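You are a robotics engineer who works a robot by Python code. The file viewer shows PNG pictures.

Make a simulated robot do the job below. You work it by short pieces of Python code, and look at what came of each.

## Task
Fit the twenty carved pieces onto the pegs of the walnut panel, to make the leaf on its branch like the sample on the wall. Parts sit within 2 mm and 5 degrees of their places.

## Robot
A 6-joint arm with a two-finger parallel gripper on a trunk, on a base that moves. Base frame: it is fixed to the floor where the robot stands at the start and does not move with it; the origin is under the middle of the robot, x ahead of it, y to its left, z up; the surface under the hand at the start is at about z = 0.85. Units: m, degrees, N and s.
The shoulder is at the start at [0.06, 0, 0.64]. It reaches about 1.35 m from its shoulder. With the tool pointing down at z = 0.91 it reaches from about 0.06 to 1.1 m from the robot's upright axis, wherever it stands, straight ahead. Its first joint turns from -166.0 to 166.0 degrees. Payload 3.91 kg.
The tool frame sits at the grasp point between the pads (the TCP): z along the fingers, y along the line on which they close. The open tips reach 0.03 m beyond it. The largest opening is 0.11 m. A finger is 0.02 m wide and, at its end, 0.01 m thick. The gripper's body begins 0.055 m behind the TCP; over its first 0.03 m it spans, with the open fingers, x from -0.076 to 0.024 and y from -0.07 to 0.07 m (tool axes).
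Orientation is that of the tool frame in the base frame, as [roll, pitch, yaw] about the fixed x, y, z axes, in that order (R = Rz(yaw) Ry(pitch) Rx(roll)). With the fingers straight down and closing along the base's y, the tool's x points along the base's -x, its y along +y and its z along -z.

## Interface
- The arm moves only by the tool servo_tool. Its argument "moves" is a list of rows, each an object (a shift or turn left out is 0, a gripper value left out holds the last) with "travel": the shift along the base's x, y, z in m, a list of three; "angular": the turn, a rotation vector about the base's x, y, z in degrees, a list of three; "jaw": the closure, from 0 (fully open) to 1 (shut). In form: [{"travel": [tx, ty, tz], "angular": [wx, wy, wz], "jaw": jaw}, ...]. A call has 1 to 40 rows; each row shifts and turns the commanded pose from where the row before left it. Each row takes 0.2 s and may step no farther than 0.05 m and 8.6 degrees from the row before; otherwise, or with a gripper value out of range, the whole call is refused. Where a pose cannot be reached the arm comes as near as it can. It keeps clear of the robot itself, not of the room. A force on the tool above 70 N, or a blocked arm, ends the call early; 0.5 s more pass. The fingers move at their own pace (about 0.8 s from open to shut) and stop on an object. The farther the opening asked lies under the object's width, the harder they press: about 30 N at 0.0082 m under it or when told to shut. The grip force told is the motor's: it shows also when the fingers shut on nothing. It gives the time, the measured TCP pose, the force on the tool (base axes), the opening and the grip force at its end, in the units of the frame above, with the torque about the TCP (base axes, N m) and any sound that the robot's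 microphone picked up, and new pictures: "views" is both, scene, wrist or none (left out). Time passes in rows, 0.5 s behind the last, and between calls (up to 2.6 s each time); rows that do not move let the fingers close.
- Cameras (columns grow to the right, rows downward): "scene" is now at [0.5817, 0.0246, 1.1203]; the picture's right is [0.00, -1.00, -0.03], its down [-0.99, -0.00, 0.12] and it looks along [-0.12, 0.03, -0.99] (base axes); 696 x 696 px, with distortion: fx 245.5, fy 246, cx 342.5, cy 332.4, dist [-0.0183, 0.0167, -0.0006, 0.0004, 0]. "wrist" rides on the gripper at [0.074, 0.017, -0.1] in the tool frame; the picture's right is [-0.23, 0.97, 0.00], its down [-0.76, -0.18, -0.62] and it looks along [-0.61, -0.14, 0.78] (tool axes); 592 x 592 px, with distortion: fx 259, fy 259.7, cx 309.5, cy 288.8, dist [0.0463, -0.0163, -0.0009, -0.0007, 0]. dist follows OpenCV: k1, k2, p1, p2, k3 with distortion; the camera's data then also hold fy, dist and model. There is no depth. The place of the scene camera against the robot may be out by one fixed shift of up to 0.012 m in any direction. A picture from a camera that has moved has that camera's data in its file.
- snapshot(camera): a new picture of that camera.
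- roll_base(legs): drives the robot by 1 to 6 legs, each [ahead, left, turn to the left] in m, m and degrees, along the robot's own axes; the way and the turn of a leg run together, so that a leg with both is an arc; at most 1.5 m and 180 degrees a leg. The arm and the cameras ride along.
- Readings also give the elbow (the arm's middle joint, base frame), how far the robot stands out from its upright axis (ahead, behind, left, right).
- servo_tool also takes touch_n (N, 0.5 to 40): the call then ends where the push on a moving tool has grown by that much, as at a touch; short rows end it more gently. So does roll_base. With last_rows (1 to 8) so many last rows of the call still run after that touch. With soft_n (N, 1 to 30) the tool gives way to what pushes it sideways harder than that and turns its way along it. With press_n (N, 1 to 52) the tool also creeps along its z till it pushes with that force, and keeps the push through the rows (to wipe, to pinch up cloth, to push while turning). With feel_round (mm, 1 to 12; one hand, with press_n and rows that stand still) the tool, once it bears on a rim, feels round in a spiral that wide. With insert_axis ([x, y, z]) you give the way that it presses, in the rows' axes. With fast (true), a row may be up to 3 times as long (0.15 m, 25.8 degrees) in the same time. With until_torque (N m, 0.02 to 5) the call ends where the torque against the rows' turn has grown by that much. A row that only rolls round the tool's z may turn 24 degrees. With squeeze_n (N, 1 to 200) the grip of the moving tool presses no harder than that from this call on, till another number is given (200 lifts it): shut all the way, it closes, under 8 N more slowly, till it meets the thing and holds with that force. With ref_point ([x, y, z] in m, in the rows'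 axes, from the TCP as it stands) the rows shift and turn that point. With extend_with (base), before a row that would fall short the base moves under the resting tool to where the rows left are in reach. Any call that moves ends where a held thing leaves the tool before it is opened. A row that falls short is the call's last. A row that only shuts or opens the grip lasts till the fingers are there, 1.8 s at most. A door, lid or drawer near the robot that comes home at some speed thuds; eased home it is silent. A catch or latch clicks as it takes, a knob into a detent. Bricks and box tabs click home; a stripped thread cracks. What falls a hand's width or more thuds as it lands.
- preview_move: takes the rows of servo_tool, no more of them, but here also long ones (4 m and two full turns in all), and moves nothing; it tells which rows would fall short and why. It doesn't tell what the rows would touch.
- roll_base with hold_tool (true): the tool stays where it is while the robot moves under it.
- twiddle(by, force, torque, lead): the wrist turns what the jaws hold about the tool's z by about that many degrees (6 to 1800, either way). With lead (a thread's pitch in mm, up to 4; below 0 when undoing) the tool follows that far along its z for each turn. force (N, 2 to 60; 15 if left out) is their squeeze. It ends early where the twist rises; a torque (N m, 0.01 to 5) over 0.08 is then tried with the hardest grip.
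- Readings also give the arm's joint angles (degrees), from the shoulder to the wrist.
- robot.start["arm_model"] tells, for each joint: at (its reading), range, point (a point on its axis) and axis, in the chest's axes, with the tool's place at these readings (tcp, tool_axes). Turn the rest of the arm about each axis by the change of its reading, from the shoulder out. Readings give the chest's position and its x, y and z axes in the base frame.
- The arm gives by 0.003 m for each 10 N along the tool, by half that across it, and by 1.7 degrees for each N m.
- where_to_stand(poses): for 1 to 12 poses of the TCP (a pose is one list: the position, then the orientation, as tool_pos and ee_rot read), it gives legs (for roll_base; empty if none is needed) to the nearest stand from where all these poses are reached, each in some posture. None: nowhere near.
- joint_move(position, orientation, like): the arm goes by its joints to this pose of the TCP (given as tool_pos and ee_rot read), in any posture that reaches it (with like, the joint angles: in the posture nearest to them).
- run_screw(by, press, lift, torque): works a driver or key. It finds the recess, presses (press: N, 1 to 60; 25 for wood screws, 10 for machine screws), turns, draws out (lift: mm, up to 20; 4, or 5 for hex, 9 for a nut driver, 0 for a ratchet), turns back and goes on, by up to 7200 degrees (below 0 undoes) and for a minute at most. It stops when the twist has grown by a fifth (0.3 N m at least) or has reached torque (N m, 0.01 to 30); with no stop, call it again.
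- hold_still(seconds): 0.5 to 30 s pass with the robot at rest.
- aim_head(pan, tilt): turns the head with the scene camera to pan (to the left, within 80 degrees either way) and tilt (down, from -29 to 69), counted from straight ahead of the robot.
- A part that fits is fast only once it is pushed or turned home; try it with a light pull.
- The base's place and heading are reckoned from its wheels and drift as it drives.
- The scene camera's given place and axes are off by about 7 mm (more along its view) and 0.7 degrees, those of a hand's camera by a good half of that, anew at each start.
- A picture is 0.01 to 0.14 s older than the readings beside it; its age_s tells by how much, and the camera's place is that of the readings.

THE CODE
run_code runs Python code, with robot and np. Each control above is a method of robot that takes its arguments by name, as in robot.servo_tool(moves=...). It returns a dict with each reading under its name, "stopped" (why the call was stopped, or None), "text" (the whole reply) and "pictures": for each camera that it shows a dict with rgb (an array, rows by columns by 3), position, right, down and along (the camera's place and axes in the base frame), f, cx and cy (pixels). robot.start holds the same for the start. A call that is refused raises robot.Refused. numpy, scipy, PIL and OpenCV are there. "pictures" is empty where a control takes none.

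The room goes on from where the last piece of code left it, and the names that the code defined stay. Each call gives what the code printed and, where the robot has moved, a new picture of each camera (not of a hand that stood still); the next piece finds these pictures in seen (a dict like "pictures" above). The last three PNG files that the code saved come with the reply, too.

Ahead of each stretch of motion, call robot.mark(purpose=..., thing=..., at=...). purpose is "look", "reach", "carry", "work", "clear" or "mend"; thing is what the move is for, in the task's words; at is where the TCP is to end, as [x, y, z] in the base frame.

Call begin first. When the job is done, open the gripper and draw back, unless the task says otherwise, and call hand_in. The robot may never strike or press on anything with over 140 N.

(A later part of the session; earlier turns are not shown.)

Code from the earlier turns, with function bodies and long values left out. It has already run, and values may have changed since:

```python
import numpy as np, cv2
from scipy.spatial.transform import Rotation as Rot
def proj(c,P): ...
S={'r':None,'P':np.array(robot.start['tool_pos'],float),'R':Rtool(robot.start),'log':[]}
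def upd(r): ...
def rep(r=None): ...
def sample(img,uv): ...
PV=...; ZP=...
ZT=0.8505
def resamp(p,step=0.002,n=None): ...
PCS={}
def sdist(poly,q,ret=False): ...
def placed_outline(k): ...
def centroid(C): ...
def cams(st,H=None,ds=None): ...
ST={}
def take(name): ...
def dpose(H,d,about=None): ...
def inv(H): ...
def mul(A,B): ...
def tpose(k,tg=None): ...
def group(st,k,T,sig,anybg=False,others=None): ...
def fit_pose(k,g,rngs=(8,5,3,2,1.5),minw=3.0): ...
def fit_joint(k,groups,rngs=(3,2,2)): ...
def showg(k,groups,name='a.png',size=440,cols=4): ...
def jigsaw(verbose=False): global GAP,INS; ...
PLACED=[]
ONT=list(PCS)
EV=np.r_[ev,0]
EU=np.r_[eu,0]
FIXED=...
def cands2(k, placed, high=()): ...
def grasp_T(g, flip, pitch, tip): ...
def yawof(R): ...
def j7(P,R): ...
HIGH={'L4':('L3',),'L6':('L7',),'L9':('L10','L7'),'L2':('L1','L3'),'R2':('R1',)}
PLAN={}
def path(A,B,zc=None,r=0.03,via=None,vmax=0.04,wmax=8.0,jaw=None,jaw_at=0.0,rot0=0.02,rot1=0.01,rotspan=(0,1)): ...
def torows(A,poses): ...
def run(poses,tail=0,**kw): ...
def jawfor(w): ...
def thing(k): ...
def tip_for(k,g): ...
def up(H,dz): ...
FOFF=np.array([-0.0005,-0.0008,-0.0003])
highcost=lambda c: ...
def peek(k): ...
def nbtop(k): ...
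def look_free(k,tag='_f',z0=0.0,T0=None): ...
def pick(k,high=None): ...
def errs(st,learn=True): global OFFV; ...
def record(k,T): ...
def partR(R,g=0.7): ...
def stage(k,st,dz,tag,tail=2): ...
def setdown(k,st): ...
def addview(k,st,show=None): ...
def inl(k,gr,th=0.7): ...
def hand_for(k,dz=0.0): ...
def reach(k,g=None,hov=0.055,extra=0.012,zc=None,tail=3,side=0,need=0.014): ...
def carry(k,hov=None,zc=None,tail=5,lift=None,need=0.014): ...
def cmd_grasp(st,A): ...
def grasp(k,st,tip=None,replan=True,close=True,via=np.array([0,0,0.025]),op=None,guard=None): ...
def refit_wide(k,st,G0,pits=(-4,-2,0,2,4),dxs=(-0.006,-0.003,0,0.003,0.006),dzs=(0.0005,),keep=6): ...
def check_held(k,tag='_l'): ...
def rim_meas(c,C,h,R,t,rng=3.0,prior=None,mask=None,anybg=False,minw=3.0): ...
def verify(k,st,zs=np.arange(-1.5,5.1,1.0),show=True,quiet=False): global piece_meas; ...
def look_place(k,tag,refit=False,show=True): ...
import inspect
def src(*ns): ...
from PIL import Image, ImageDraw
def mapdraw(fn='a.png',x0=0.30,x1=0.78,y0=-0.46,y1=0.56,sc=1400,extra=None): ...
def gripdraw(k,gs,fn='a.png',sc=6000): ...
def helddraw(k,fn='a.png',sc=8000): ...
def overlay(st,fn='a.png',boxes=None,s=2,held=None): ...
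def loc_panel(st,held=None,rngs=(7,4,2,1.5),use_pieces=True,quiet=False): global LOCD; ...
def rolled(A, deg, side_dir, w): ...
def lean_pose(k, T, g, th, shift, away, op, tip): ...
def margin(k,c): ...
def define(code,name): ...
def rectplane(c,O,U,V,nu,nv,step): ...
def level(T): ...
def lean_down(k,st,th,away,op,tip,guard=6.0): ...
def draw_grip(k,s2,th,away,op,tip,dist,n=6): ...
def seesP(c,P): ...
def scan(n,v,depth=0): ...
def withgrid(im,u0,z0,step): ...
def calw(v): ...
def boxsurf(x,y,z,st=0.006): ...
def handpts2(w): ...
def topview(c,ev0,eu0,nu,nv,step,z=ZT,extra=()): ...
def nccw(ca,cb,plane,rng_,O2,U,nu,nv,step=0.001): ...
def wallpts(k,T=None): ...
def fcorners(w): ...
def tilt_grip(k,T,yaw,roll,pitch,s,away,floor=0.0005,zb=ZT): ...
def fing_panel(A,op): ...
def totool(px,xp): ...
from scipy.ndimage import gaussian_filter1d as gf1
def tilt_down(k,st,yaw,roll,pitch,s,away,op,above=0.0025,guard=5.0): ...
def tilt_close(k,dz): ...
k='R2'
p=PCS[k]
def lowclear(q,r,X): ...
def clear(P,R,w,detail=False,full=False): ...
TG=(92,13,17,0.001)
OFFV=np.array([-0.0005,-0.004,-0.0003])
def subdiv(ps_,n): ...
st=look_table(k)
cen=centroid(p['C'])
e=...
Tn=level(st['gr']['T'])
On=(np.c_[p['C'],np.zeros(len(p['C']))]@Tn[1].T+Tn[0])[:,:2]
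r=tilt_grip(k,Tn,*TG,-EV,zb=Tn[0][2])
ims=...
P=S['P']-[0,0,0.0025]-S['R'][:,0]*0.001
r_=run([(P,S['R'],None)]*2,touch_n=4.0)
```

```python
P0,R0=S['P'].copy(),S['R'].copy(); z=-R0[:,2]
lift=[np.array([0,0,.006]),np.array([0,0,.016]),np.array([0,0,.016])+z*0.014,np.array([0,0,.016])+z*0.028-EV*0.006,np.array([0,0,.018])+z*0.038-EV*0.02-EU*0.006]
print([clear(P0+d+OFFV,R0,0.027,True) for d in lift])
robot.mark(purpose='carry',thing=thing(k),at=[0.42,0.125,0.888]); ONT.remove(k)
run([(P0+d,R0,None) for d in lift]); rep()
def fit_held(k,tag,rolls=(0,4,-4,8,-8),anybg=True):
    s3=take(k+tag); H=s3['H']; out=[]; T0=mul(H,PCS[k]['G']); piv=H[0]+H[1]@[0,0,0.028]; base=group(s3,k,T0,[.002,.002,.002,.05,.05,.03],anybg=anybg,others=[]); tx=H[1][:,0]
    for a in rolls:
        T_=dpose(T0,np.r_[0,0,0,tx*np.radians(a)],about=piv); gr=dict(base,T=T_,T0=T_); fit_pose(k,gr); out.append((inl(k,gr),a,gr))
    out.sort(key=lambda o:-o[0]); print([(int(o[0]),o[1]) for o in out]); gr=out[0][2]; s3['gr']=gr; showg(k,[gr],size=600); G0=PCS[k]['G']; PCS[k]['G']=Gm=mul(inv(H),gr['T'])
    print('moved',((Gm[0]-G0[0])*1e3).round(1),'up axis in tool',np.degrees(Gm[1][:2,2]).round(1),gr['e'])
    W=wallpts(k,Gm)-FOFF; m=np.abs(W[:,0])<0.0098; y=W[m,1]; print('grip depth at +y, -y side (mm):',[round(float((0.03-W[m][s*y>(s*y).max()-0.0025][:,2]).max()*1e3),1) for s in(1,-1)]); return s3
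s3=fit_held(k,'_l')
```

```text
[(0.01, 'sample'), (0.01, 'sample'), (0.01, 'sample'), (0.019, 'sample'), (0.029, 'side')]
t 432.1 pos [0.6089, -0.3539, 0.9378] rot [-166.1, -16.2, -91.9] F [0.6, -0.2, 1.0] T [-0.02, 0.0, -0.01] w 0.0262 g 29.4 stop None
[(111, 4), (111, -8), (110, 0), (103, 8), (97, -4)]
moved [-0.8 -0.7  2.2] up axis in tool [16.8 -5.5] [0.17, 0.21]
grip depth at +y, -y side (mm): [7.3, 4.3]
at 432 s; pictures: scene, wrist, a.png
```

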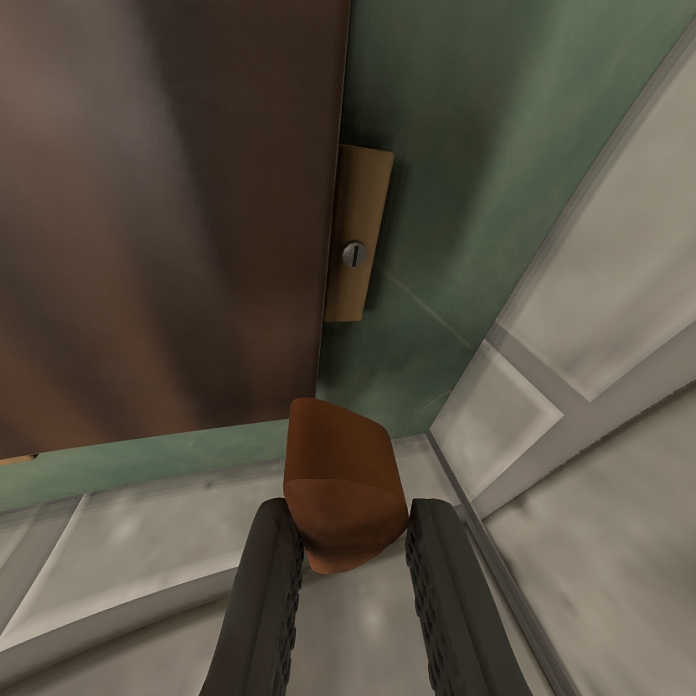

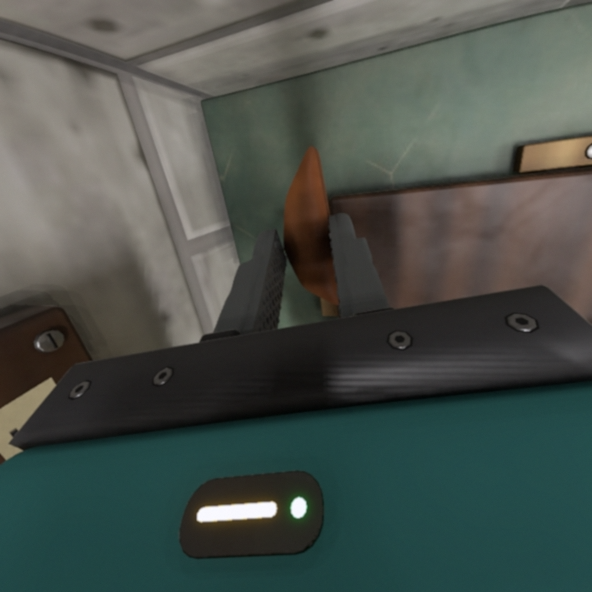

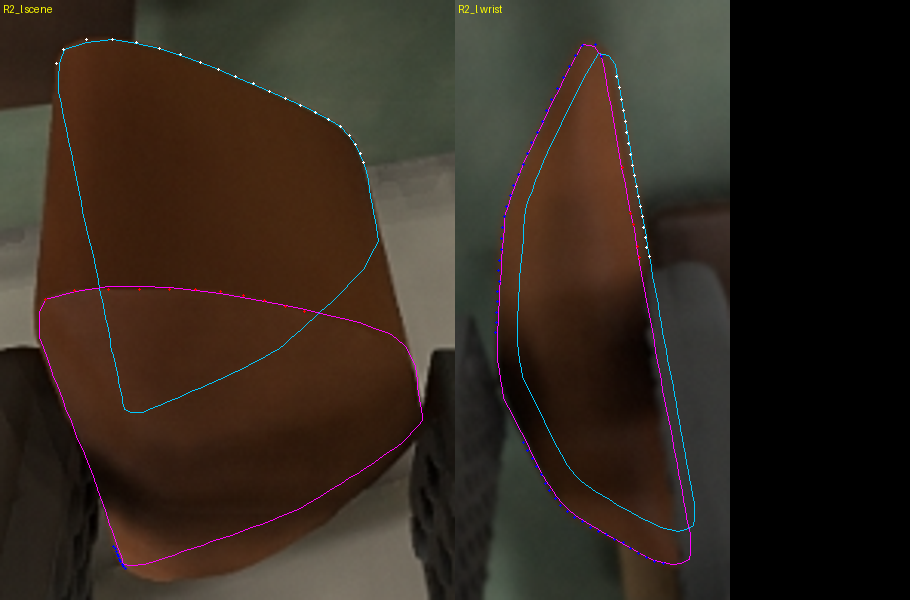

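```python
Gm=PCS[k]['G']; Tn=level(mul(s3['H'],Gm)); Tset=(EV*0.607+EU*0.274+[0,0,ZP-0.0005],Tn[1]); Hs=mul(Tset,inv(Gm))
Os=(np.c_[p['C'],np.zeros(len(p['C']))]@Tset[1].T+Tset[0]); print('spans',np.round([(Os@EV).min(),(Os@EV).max(),(Os@EU).min(),(Os@EU).max()],3),'to pieces',min(sdist(placed_outline(j),Os[:,:2]).min() for j in PLACED),clear(*Hs,0.035,True))
off=s3['H'][0]-s3['cmd'][0]; dR=s3['cmd'][1]@s3['H'][1].T; Cs=(Hs[0]-off,dR@Hs[1])
ps_=path((S['P'],S['R']),up(Cs,0.004),via=[np.r_[Cs[0][:2],Cs[0][2]+0.022]],r=0.012,vmax=0.016,wmax=3.0,rot0=0,rot1=0.012)
print(len(ps_),[clear(P+off,R,0.027) for P,R,_ in ps_],[round(((np.c_[p['C'],np.zeros(len(p['C']))]@mul((P+off,R),Gm)[1].T+mul((P+off,R),Gm)[0])[:,2].min()-ZP)*1e3) for P,R,_ in ps_])
assert min(clear(P+off,R,0.027) for P,R,_ in ps_)>0.008
robot.mark(purpose='carry',thing=thing(k),at=[float(v) for v in Hs[0]])
run(ps_,tail=1); rep(); s3=fit_held(k,'_l2',rolls=(0,3,-3)); Tn=s3['gr']['T']; print('piece over the panel',(Tn[0][2]-ZP)*1e3,'tilt',np.degrees(Tn[1][:2,2]))
```

```text
spans [0.595 0.624 0.236 0.317] to pieces 0.03799370138425748 (0.027, 'bench')
5 [0.038, 0.045, 0.049, 0.052, 0.03] [26, 25, 23, 15, 3]
t 433.5 pos [0.5857, -0.3116, 0.9136] rot [-174.7, -17.2, -89.6] F [0.0, -0.7, 0.0] T [-0.02, 0.0, -0.01] w 0.0262 g 29.9 stop None
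[(107, 3), (106, 0), (104, -3)]
moved [-0.  -0.   0.1] up axis in tool [16.9 -4.8] [0.26, 0.14]
grip depth at +y, -y side (mm): [7.1, 4.4]
piece over the panel 5.653505665816905 tilt [-0.2484  0.0317]
at 433 s; pictures: scene, wrist, a.png
```

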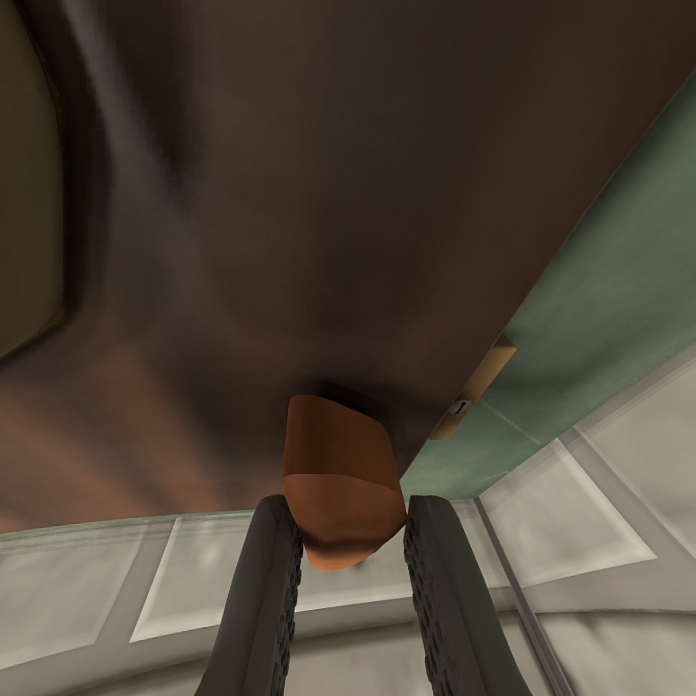

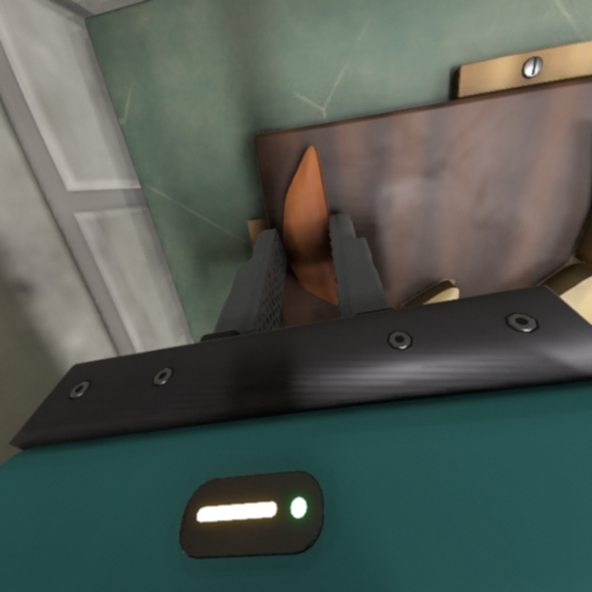

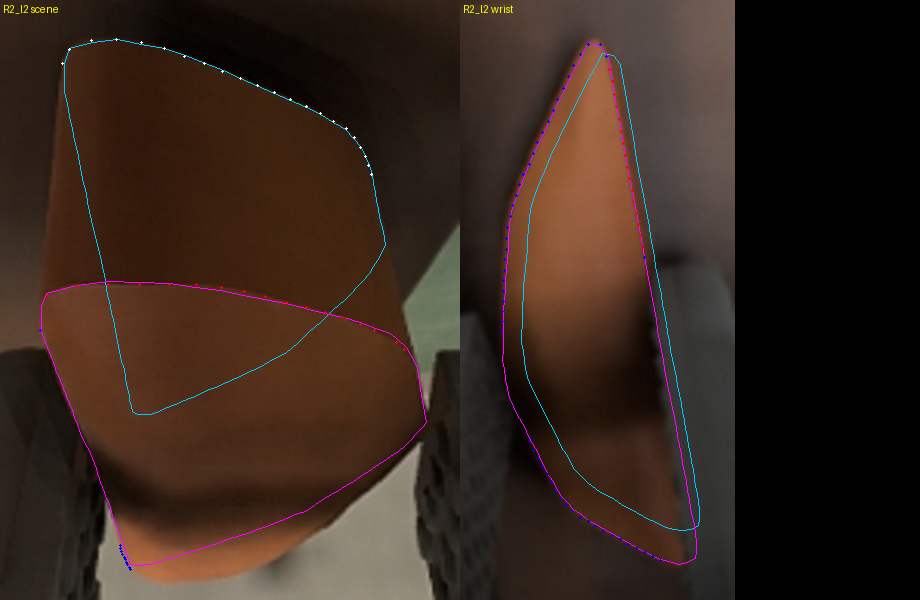

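```python
P0,R0=S['P'].copy(),S['R'].copy(); zs=np.r_[2.5,4.5,5.5,6.5,7.3]*1e-3
r_=upd(robot.servo_tool(moves=torows((P0,R0),[(P0-[0,0,z_],R0,None) for z_ in zs]),touch_n=2.5)); rep()
s4=fit_held(k,'_d',rolls=(0,3)); dz=s4['H'][0][2]-s3['H'][0][2]; print('went down',dz*1e3,'piece z',(s4['gr']['T'][0][2]-ZP)*1e3,np.degrees(s4['gr']['T'][1][:2,2]))
S['P']=P0+[0,0,dz if r_['stopped'] else -zs[-1]]
```

```text
t 435.3 pos [0.5853, -0.3123, 0.9077] rot [-174.6, -17.2, -89.6] F [0.3, -1.0, 2.1] T [-0.01, -0.03, -0.02] w 0.0262 g 30.1 stop stopped in row 5: the force on the tool changed by as much as was asked; the commanded pose now lies on the row's line, as far along as the tool got
[(106, 0), (104, 3)]
moved [-0.1 -0.1 -0. ] up axis in tool [17.4 -4.3] [0.25, 0.16]
grip depth at +y, -y side (mm): [7.1, 4.7]
went down -6.01829818349453 piece z -0.3824382169844709 [-0.8698 -0.4508]
at 435 s; pictures: scene, wrist, a.png
```

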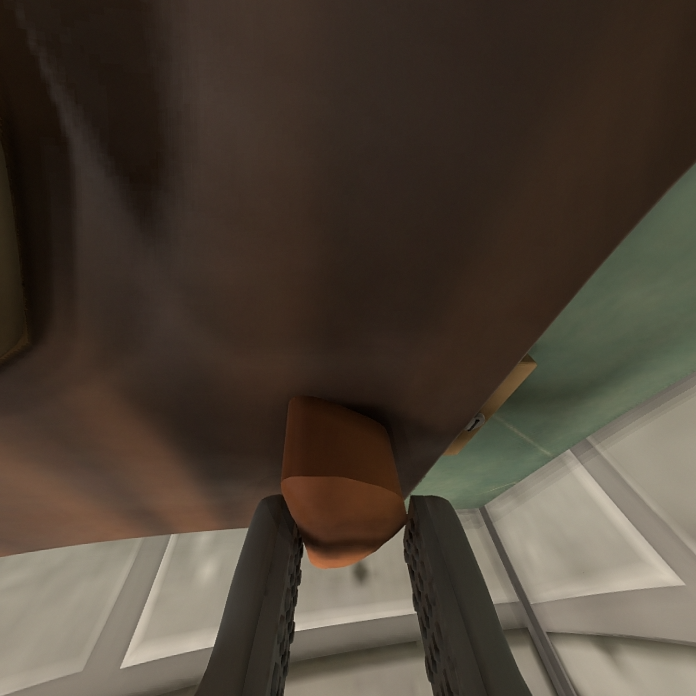

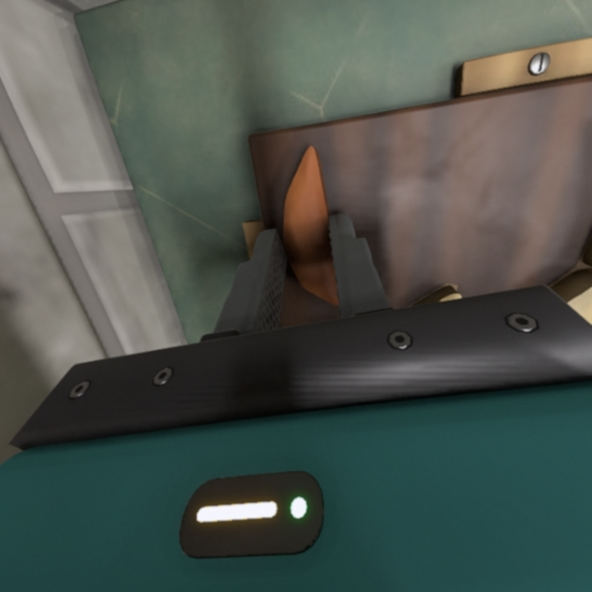

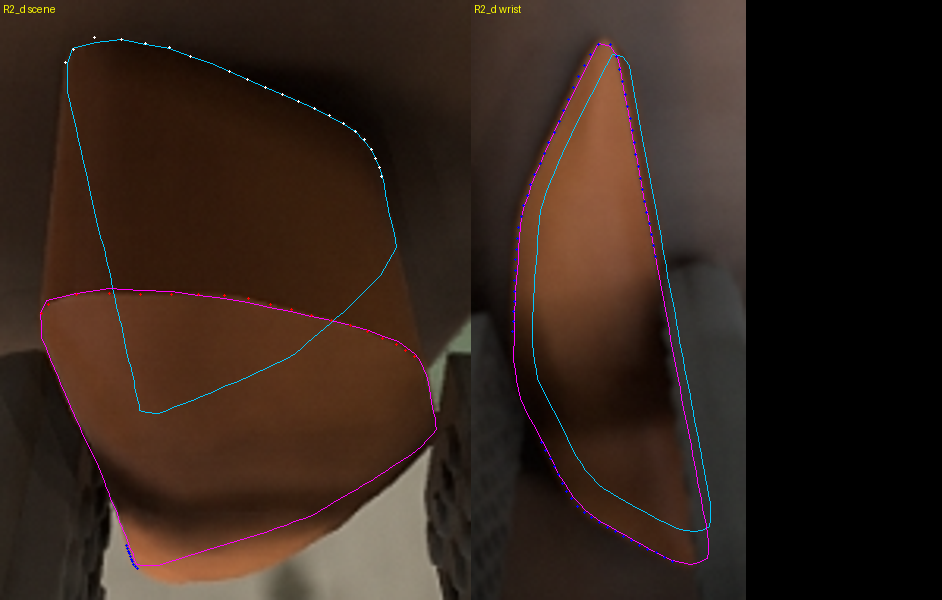

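```python
Tn=level(s4['gr']['T']); p['t'],p['R']=Tn[0].copy(),Tn[1]
cs=cands2(k,PLACED,HIGH[k]); c=min(cs,key=lambda c:highcost(c)+max(0.006-margin(k,c),0)*300); g=dict(c,pitch=0)
g['flip']=min((0,1),key=lambda f:abs((yawof(mul(Tn,grasp_T(g,f,0,0.01))[1])-90+180)%360-180)); g['op']=g['w']+0.011; g['tip']=tip_for(k,g); g['G']=grasp_T(g,g['flip'],0,g['tip']); PLAN[k]=g
A=mul(Tn,g['G']); print('w %.1f s %.1f ov %.1f margin %.1f tip %.1f'%(g['w']*1e3,g['s']*1e3,g['ov']*1e3,margin(k,g)*1e3,g['tip']*1e3),g['nb'],yawof(A[1]),clear(*A,g['op'],True),yawof(mul(tpose(k),g['G'])[1]),j7(*mul(tpose(k),g['G'])))
off=0.5*(s4['H'][0]-S['P'])+0.5*off; Cm=(A[0]-off,A[1]); P0,R0=S['P'].copy(),S['R'].copy()
t0=P0+R0[:,2]*0.03; t1=Cm[0]+Cm[1][:,2]*0.03; rv=Rot.from_matrix(Cm[1]@R0.T).as_rotvec(); ps_=[(P0,R0,jawfor(g['op']))]
for u in(0.2,0.45,0.7,0.9,1.0):
    R=Rot.from_rotvec(rv*u).as_matrix()@R0; ps_.append((t0+(t1-t0)*u-R[:,2]*0.03,R,None))
print([clear(P+off,R,g['op']) for P,R,_ in ps_],((t1-t0)*1e3).round(1)); assert min(clear(P+off,R,g['op']) for P,R,_ in ps_)>0.01
robot.mark(purpose='reach',thing=thing(k),at=[float(v) for v in A[0]])
run(ps_,tail=1); rep(); s2,d=peek(k); showg(k,[s2['gr']],size=650)
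```

```text
w 26.8 s 0.0 ov 6.5 margin 7.3 tip 10.4 {'R1': np.float64(-0.010283956705635765)} -269.7387547034254 (0.03, 'side') -36.081658601307176 30.716312413464806
[0.025, 0.032, 0.046, 0.041, 0.033, 0.03] [-0.7  2.3 -0.1]
t 437.1 pos [0.5878, -0.319, 0.9083] rot [-180.0, 0.0, -89.9] F [-0.9, -0.9, -0.3] T [0.01, 0.01, 0.0] w 0.0376 g 0.1 stop None
hand off its grip pose (mm) [0.29 1.82 0.61] [0.25, 0.82]
at 437 s; pictures: scene, wrist, a.png
```

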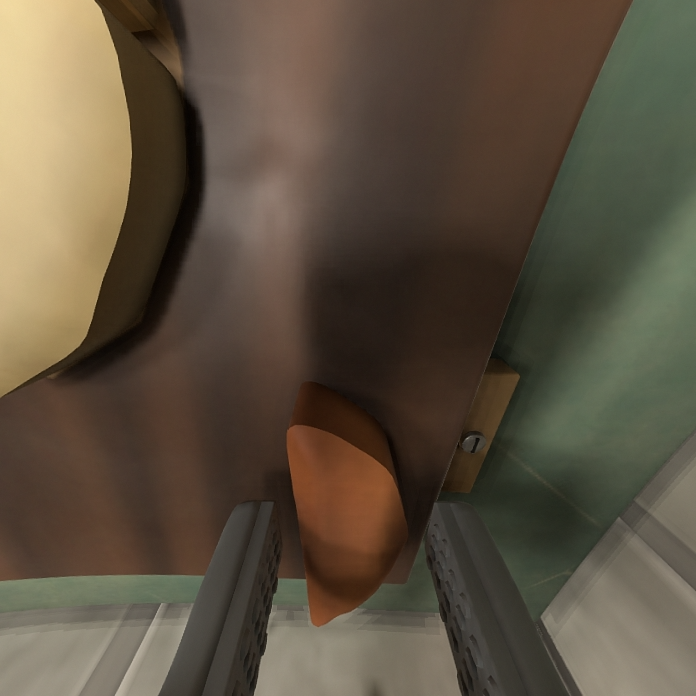

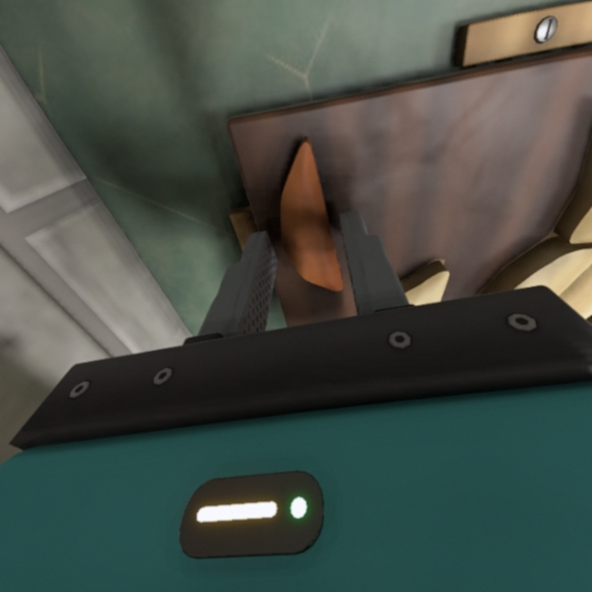

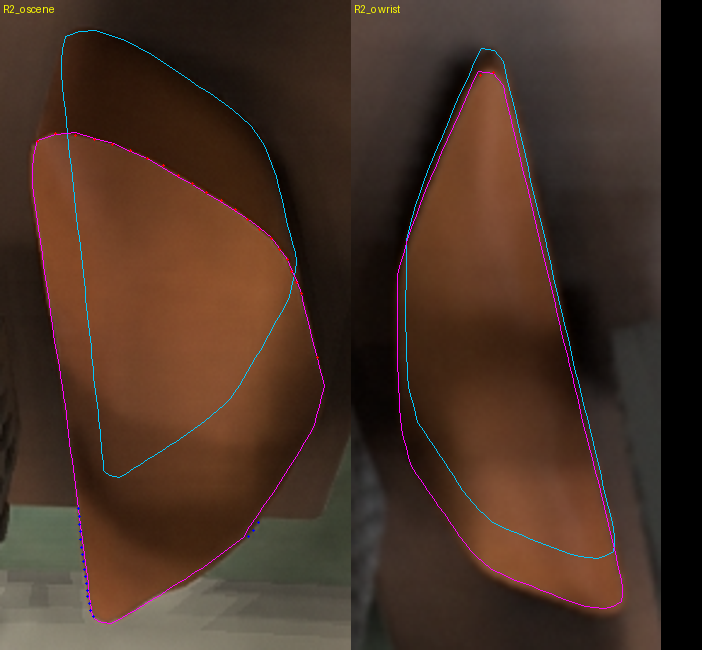

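```python
gr=group(s2,k,s2['gr']['T'],[.002,.002,.002,.005,.005,.02],anybg=True,others=[]); fit_pose(k,gr); 
gl=ST['R2_l']['gr']; p['groups']=[p['groups'][0],gl,gr]
for i in range(2): e=fit_joint(k,p['groups'],rngs=(3,2,2))
print(e,np.percentile(p['h'],[0,50,100]),[len(m) for m in gr['Ms']]); jigsaw([k]); showg(k,p['groups'][::2],size=520)
d=(s2['H'][0]-mul(gr['T'],PLAN[k]['G'])[0])*1e3; print(d,gr['T'][0],np.degrees(gr['T'][1][:2,2]))
mapdraw('b.png',0.375,0.47,-0.08,0.02,7000,extra=[(PV,(0,0,255))])
```

```text
0.11929692633872988 [0.0138 0.014  0.0146] [116, 116]
R2 moved [ 0.2  -0.28  0.49] sd [0.07 0.05 0.12] res 0.04 h 14.0
inset 0.85 gap 1.60
[0.2389 1.5499 0.7475] [ 0.5835 -0.3206  0.8674] [ 0.0602 -0.1101]
at 437 s; pictures: a.png, b.png
```

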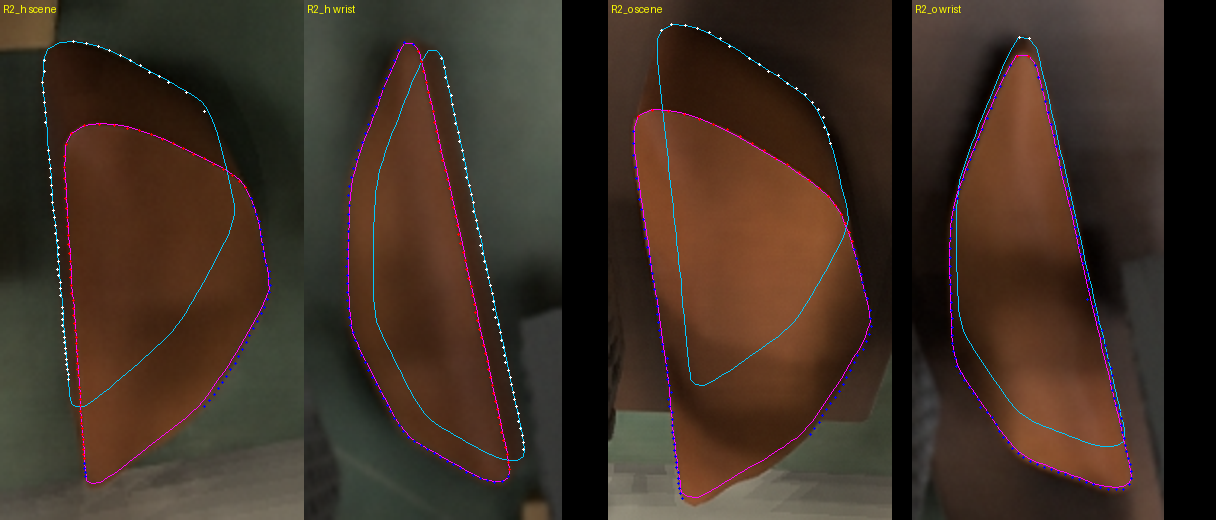

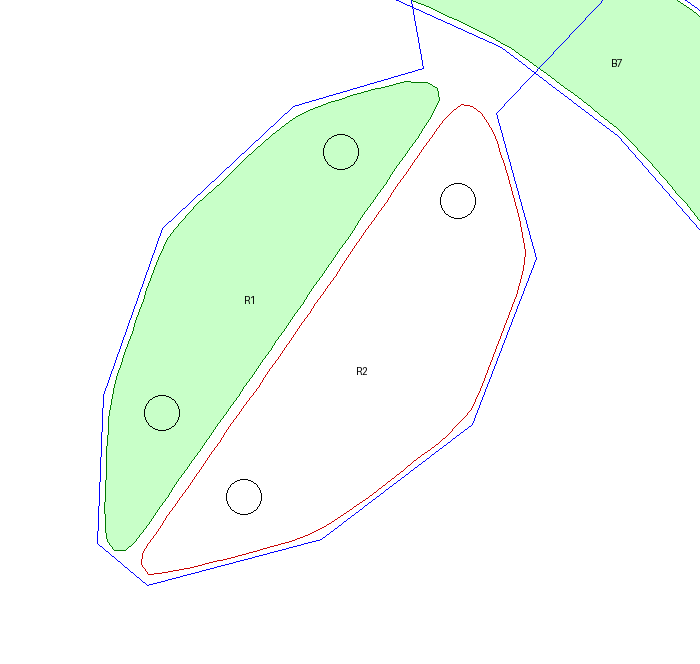

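```python
P=S['P']-[0,0,0.0011]; run([(P,S['R'],None),(P,S['R'],None),(P,S['R'],1.0)]); rep()
PCS[k]['G']=inv(grasp_T(PLAN[k],PLAN[k]['flip'],0,0.010)); s3=fit_held(k,'_g2',rolls=(0,2,-2)); print(s3['gr']['T'][0],np.degrees(s3['gr']['T'][1][:2,2])); helddraw(k,'b.png'); print(nbtop(k))
```

```text
t 438.0 pos [0.5879, -0.3187, 0.906] rot [179.9, -0.1, -90.4] F [-0.6, 0.2, 0.9] T [-0.06, 0.05, -0.01] w 0.0261 g 29.6 stop None
[(133, 0), (131, 2), (131, -2)]
moved [ 0.8  0.4 -0.8] up axis in tool [ 0.5 -0.1] [0.23, 0.19]
grip depth at +y, -y side (mm): [4.9, 4.8]
[ 0.5832 -0.3206  0.8678] [ 0.2028 -0.4212]
contacts x [-0.0098  0.013   0.0308] [-0.0021 -0.0139  0.0309] w 0.0261 [-0.0005 -0.0008 -0.0003]
0.014193004423917988
at 438 s; pictures: scene, wrist, a.png, b.png
```

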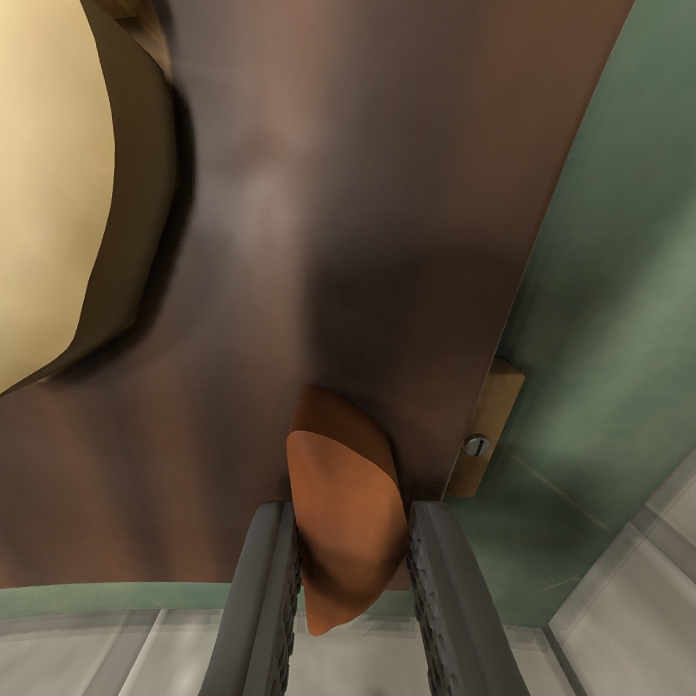

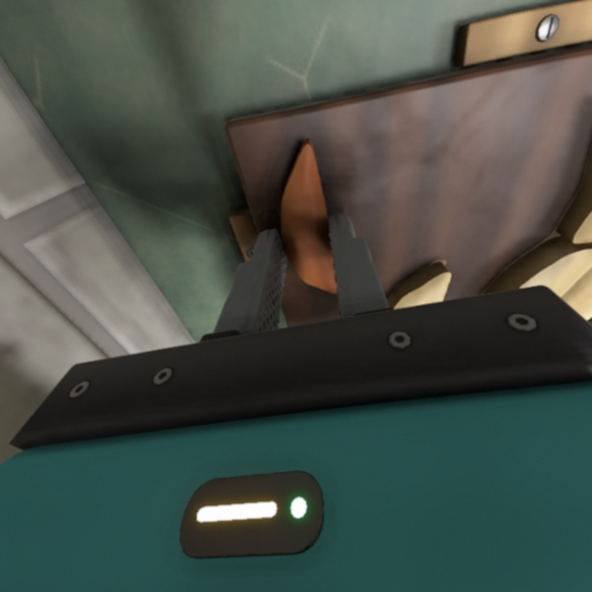

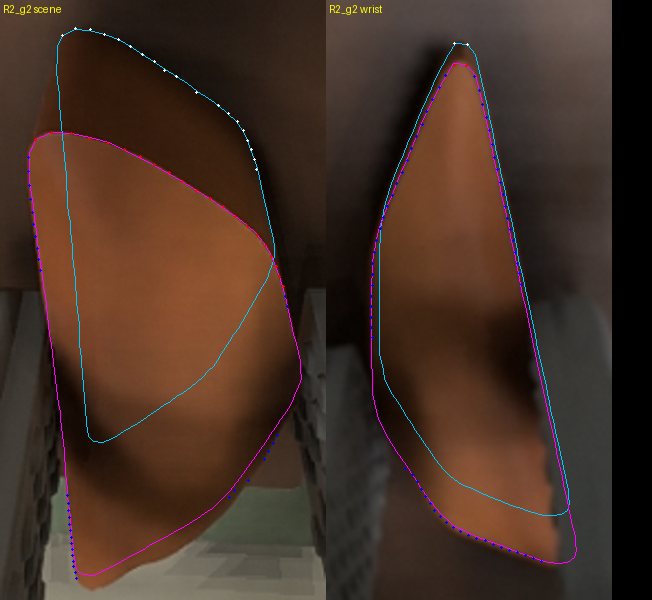

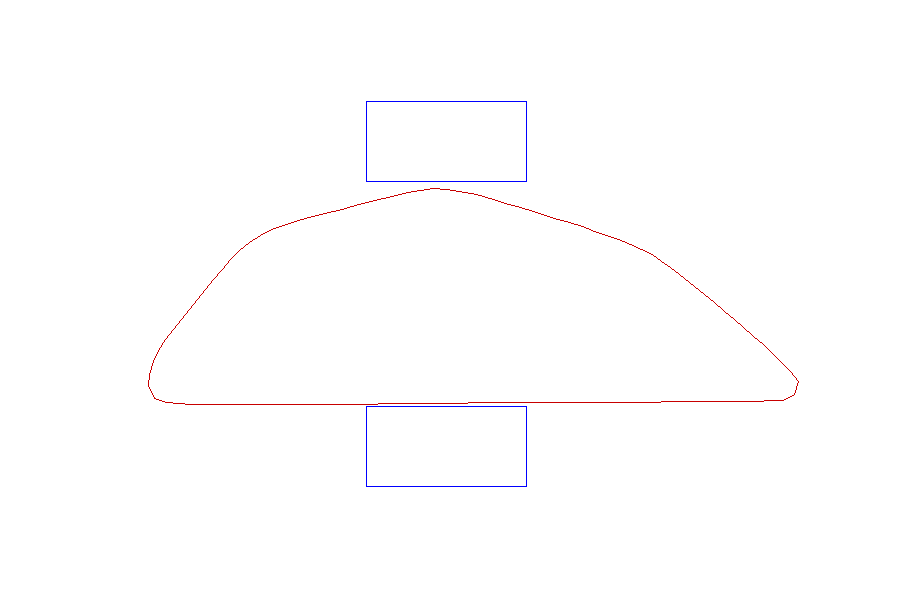

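```python
q=PCS['R1']; Hh=hand_for('R2'); w=S['r']['grip_width']
F=np.array([[x,s*(w/2+y),0.03] for x in np.linspace(-.01,.01,7) for y in np.linspace(0,0.013,8) for s in(-1,1)])+FOFF; Fw=F@Hh[1].T+Hh[0]; ins=sdist(placed_outline('R1'),Fw[:,:2])<0
Fl=(Fw[ins]-q['at'][0])@q['at'][1]; Fy=(np.abs(F[ins,1]-FOFF[1])-w/2)*1e3; zs=np.arange(0.011,0.022,0.0002); ub=np.full(len(Fl),0.022)
for gr in q['groups']:
    if gr['name'] not in('L8_h','L8_g','L1_h','L2_h'): continue
    for c,_,_ in gr['cams']:
        im=c['rgb'].astype(float); red=(im[...,0]-im[...,1])/(im.sum(2)+20)
        for i,f_ in enumerate(Fl):
            P_=np.c_[np.tile(f_[:2],(len(zs),1)),zs]@gr['T'][1].T+gr['T'][0]; uv=proj(c,P_)
            if uv.min()<2 or uv.max()>im.shape[0]-3: continue
            v=sample(red[...,None].astype(np.float32),uv[None])[0].ravel()
            if v[0]>0.08 and (v<0.04).any(): ub[i]=min(ub[i],zs[np.argmax(v<0.04)])
for y in np.unique(Fy.round(1)): print(y,(ub[np.abs(Fy-y)<0.1]*1e3).round(1))
print('tips over the panel when seated',(Fw[:,2].mean()-ZP)*1e3)
c=cams(ST['L8_g'])[0]; a=Image.fromarray((np.clip(c['rgb']/255.,0,1)**0.6*255).astype(np.uint8)).crop((0,380,200,620)).resize((600,720),Image.LANCZOS)
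c=cams(ST['R1_t'])[0]; b=Image.fromarray((np.clip(c['rgb']/255.,0,1)**0.5*255).astype(np.uint8)).crop((240,340,440,640)).resize((480,720),Image.LANCZOS)
Image.fromarray(np.concatenate([np.array(a),np.array(b)],1)).save('a.png')
```

```text
3.7 [14.4 13.4 14.2 14.  13.8 13.8 14. ]
5.6 [15.4 13.2 15.4 15.  14.8 14.8 15. ]
7.4 [16.2 13.2 16.2 16.2 15.8 15.8 15.8]
9.3 [17.2 12.6 15.8 17.2 17.  16.8 16.8]
11.1 [18.2 12.4 15.4 18.4 18.2 17.8 17.8]
13.0 [19.2 12.2 15.4 18.6 19.2 19.  18.8]
tips over the panel when seated 9.185022153863853
at 438 s; pictures: a.png
```

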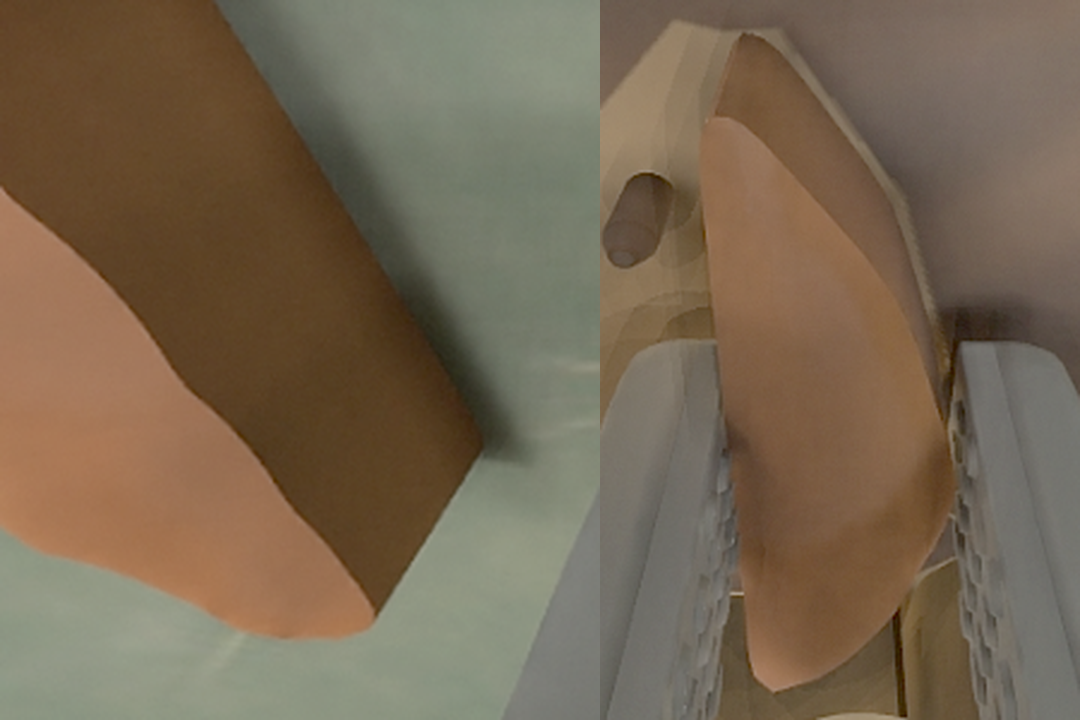

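```python
for j,nb in HIGH.items():
    for tag in('_t','_t2'):
        s_=ST.get(j+tag)
        if s_ is None or j=='R2': continue
        tz=((fcorners(s_['open'])@s_['H'][1].T+s_['H'][0])[:,2].mean()-ZP)*1e3
        print(j+tag,'tips %.1f'%tz,'piece',s_['err'][:,2].round(1) if 'err' in s_ else None,{n_:(round(float(PCS[n_]['h'].mean()*1e3),1),round(float(PCS[n_]['h'].max()*1e3),1)) for n_ in nb},'own h %.1f'%(PCS[j]['h'].mean()*1e3))
```

```text
L4_t tips 18.4 piece [6.2 6. ] {'L3': (14.2, 14.5)} own h 16.1
L4_t2 tips 16.4 piece [4.2 4. ] {'L3': (14.2, 14.5)} own h 16.1
L6_t tips 18.7 piece [7.1 6.9] {'L7': (13.7, 14.1)} own h 16.1
L6_t2 tips 16.4 piece [4.8 4.6] {'L7': (13.7, 14.1)} own h 16.1
L9_t tips 16.7 piece [5.3 5.4] {'L10': (14.2, 14.9), 'L7': (13.7, 14.1)} own h 16.3
L2_t tips 18.3 piece [4.6 4.7] {'L1': (13.8, 14.4), 'L3': (14.2, 14.5)} own h 16.4
at 438 s; pictures: none, as the robot has not moved
```

```python
define(inspect.getsource(carry).replace("print('carry',k,len(ps_),'rows',cl,j)","print('carry',k,len(ps_),'rows',cl,j); assert cl[0]>0.011"),'carry')
print(clear(*hand_for(k,0.02),0.026,True),clear(*hand_for(k,0.0),0.026,True))
OFFV=np.array([-0.0008,-0.0035,0.0])
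st=carry('R2')
overlay(st,'b.png',[(150,250,550,696),(150,80,450,330)],s=2)
```

```text
(0.086, 'bench') (0.066, 'bench')
carry R2 19 rows (0.025, 'sample') 121
t 443.4 pos [0.4177, -0.0336, 0.9267] rot [179.8, -0.5, 144.3] F [0.2, -0.2, 0.4] T [0.01, 0.03, 0.01] w 0.0261 g 29.5 stop None
loc R2_p d [0.  0.  0.  2.  2.3 9. ] sd [0.12 0.12 0.14] ds [0.01 0.05 0.01] [(15, 0.27), (1, 0.39), (320, 0.39)]
   hand-read [-0.46 -2.06 -0.07]
 in hand moved [ 0.34 -0.26  0.22] [ 0.3 -0.1  0.1] [0.14, 0.2] | holes off pegs [[-0.67, -0.95, 19.38], [-0.74, -1.06, 19.57]]
   H-cmd [-1.9 -4.4  0.5] OFFV [-1.2 -3.8  0.2]
at 443 s; pictures: scene, wrist, a.png, b.png
```

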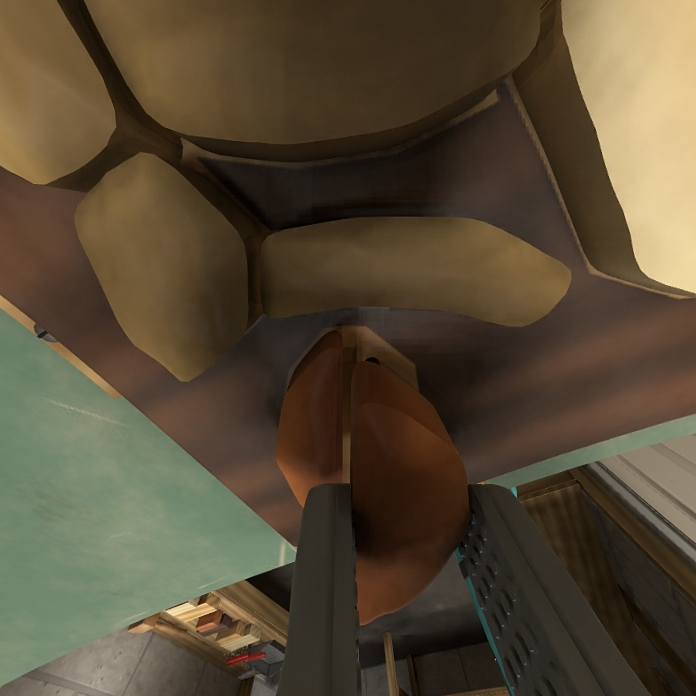

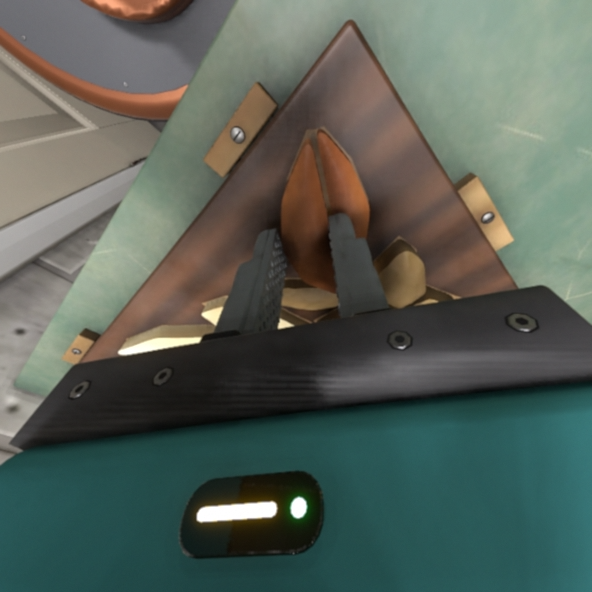

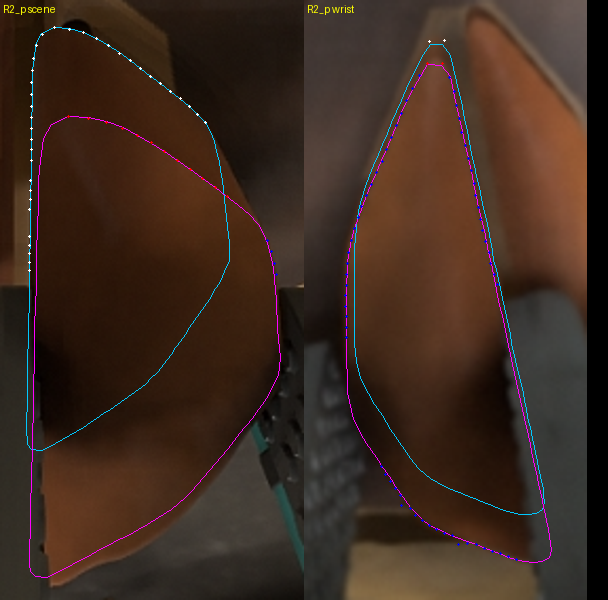

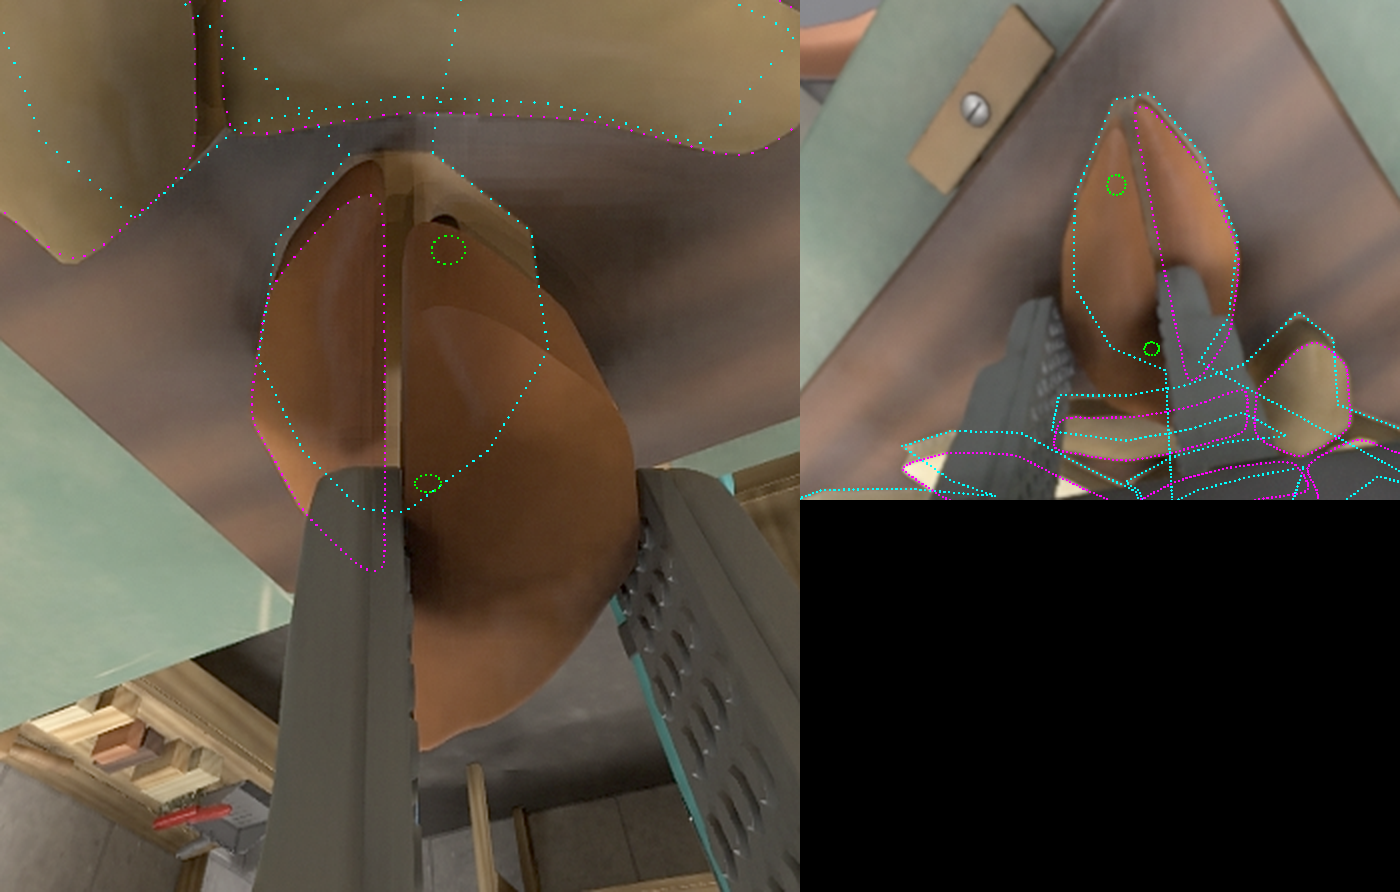

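```python
overlay(st,'a.png',[(270,300,440,420),(280,115,375,215)],s=7)
```

```text
at 443 s; pictures: a.png
```

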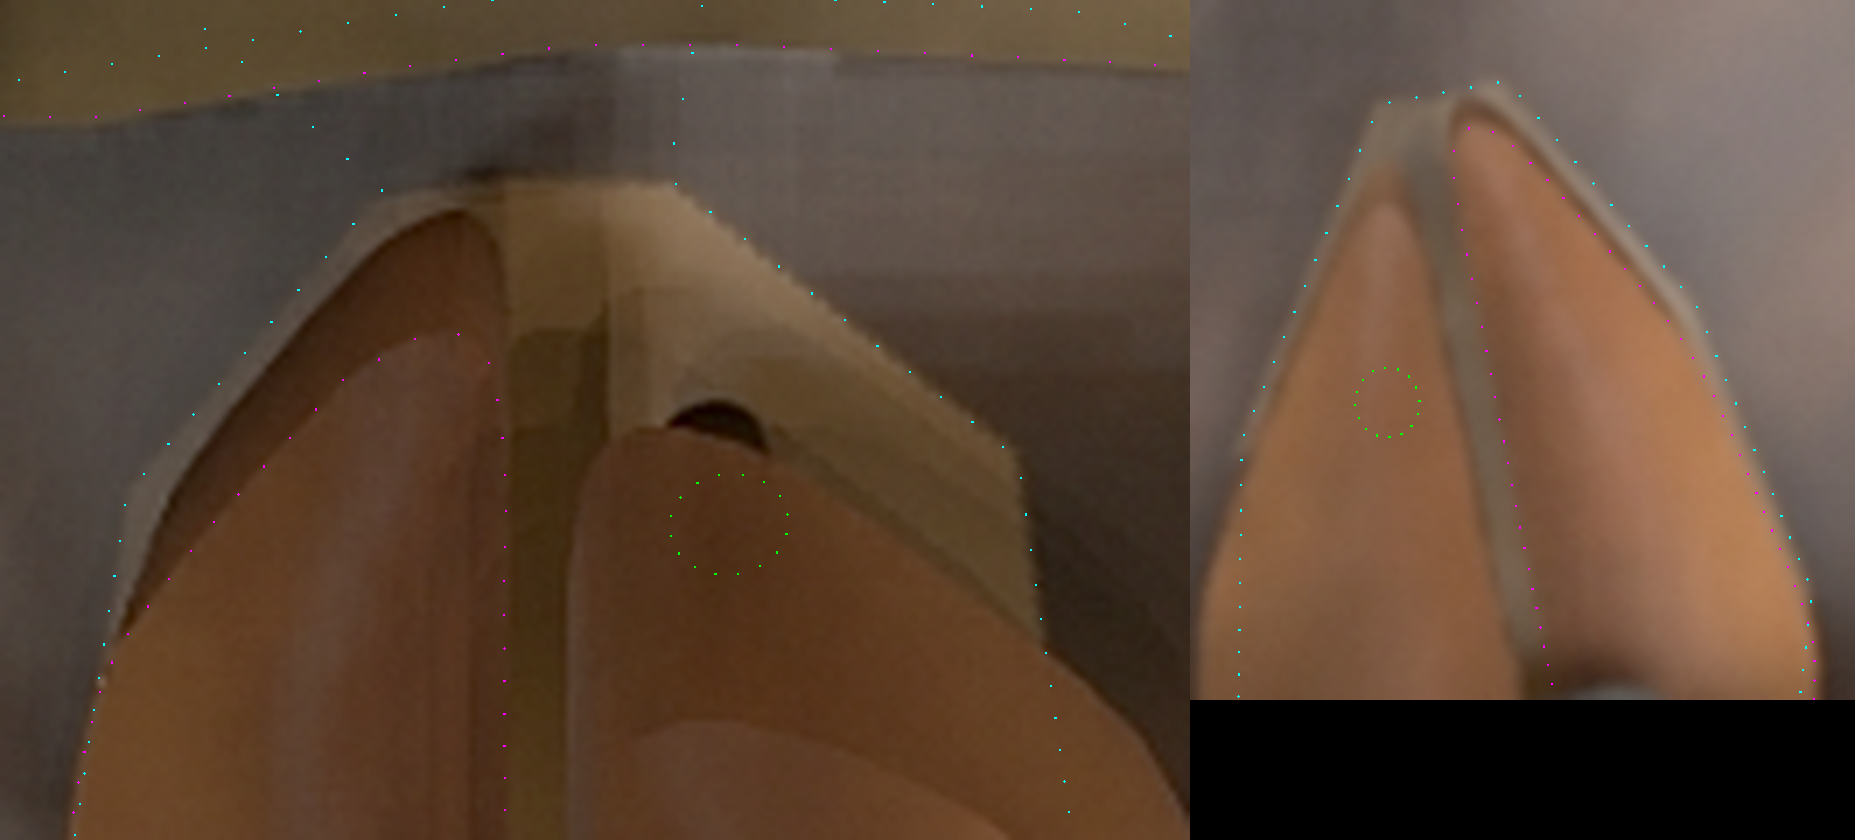

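```python
s2=setdown('R2',st)
overlay(s2,'b.png',[(260,310,450,440),(275,110,380,220)],s=6)
print('tips over the panel %.1f'%(((fcorners(0.026)@s2['H'][1].T+s2['H'][0])[:,2].mean()-ZP)*1e3))
```

```text
loc R2_r d [ 0.  -0.1 -0.  -1.1  3.7  8.5] sd [0.1  0.11 0.13] ds [0.01 0.03 0.  ] [(12, 0.15), (1, 0.72), (240, 0.37)]
   hand-read [-1.24 -1.81 -0.01]
 in hand moved [-0.03  0.01 -0.04] [ 0.1 -0.1 -0. ] [0.13, 0.21] | holes off pegs [[-0.24, -0.81, 8.24], [-0.31, -0.91, 8.38]]
t 446.6 F [0.2, -0.8, 0.5] T [-0.02, 0.0, -0.01] stopped in row 7: the force on the tool changed by as much a 
loc R2_t d [-0.   0.  -0.  -2.   3.4  8.4] sd [0.1  0.11 0.13] ds [-0.    0.04 -0.  ] [(12, 0.21), (2, 0.36), (228, 0.36)]
   hand-read [-0.42 -1.33 -0.05]
 in hand moved [0.57 0.08 0.08] [ 0.5 -0.8  0.3] [0.38, 0.38] | holes off pegs [[1.2, 0.23, 5.97], [0.98, -0.08, 5.4]]
 piece itself: [[1.2, 0.23, 5.97], [0.98, -0.08, 5.4]] tilt [-1.2 -0.6]
tips over the panel 14.6
at 447 s; pictures: scene, wrist, a.png, b.png
```

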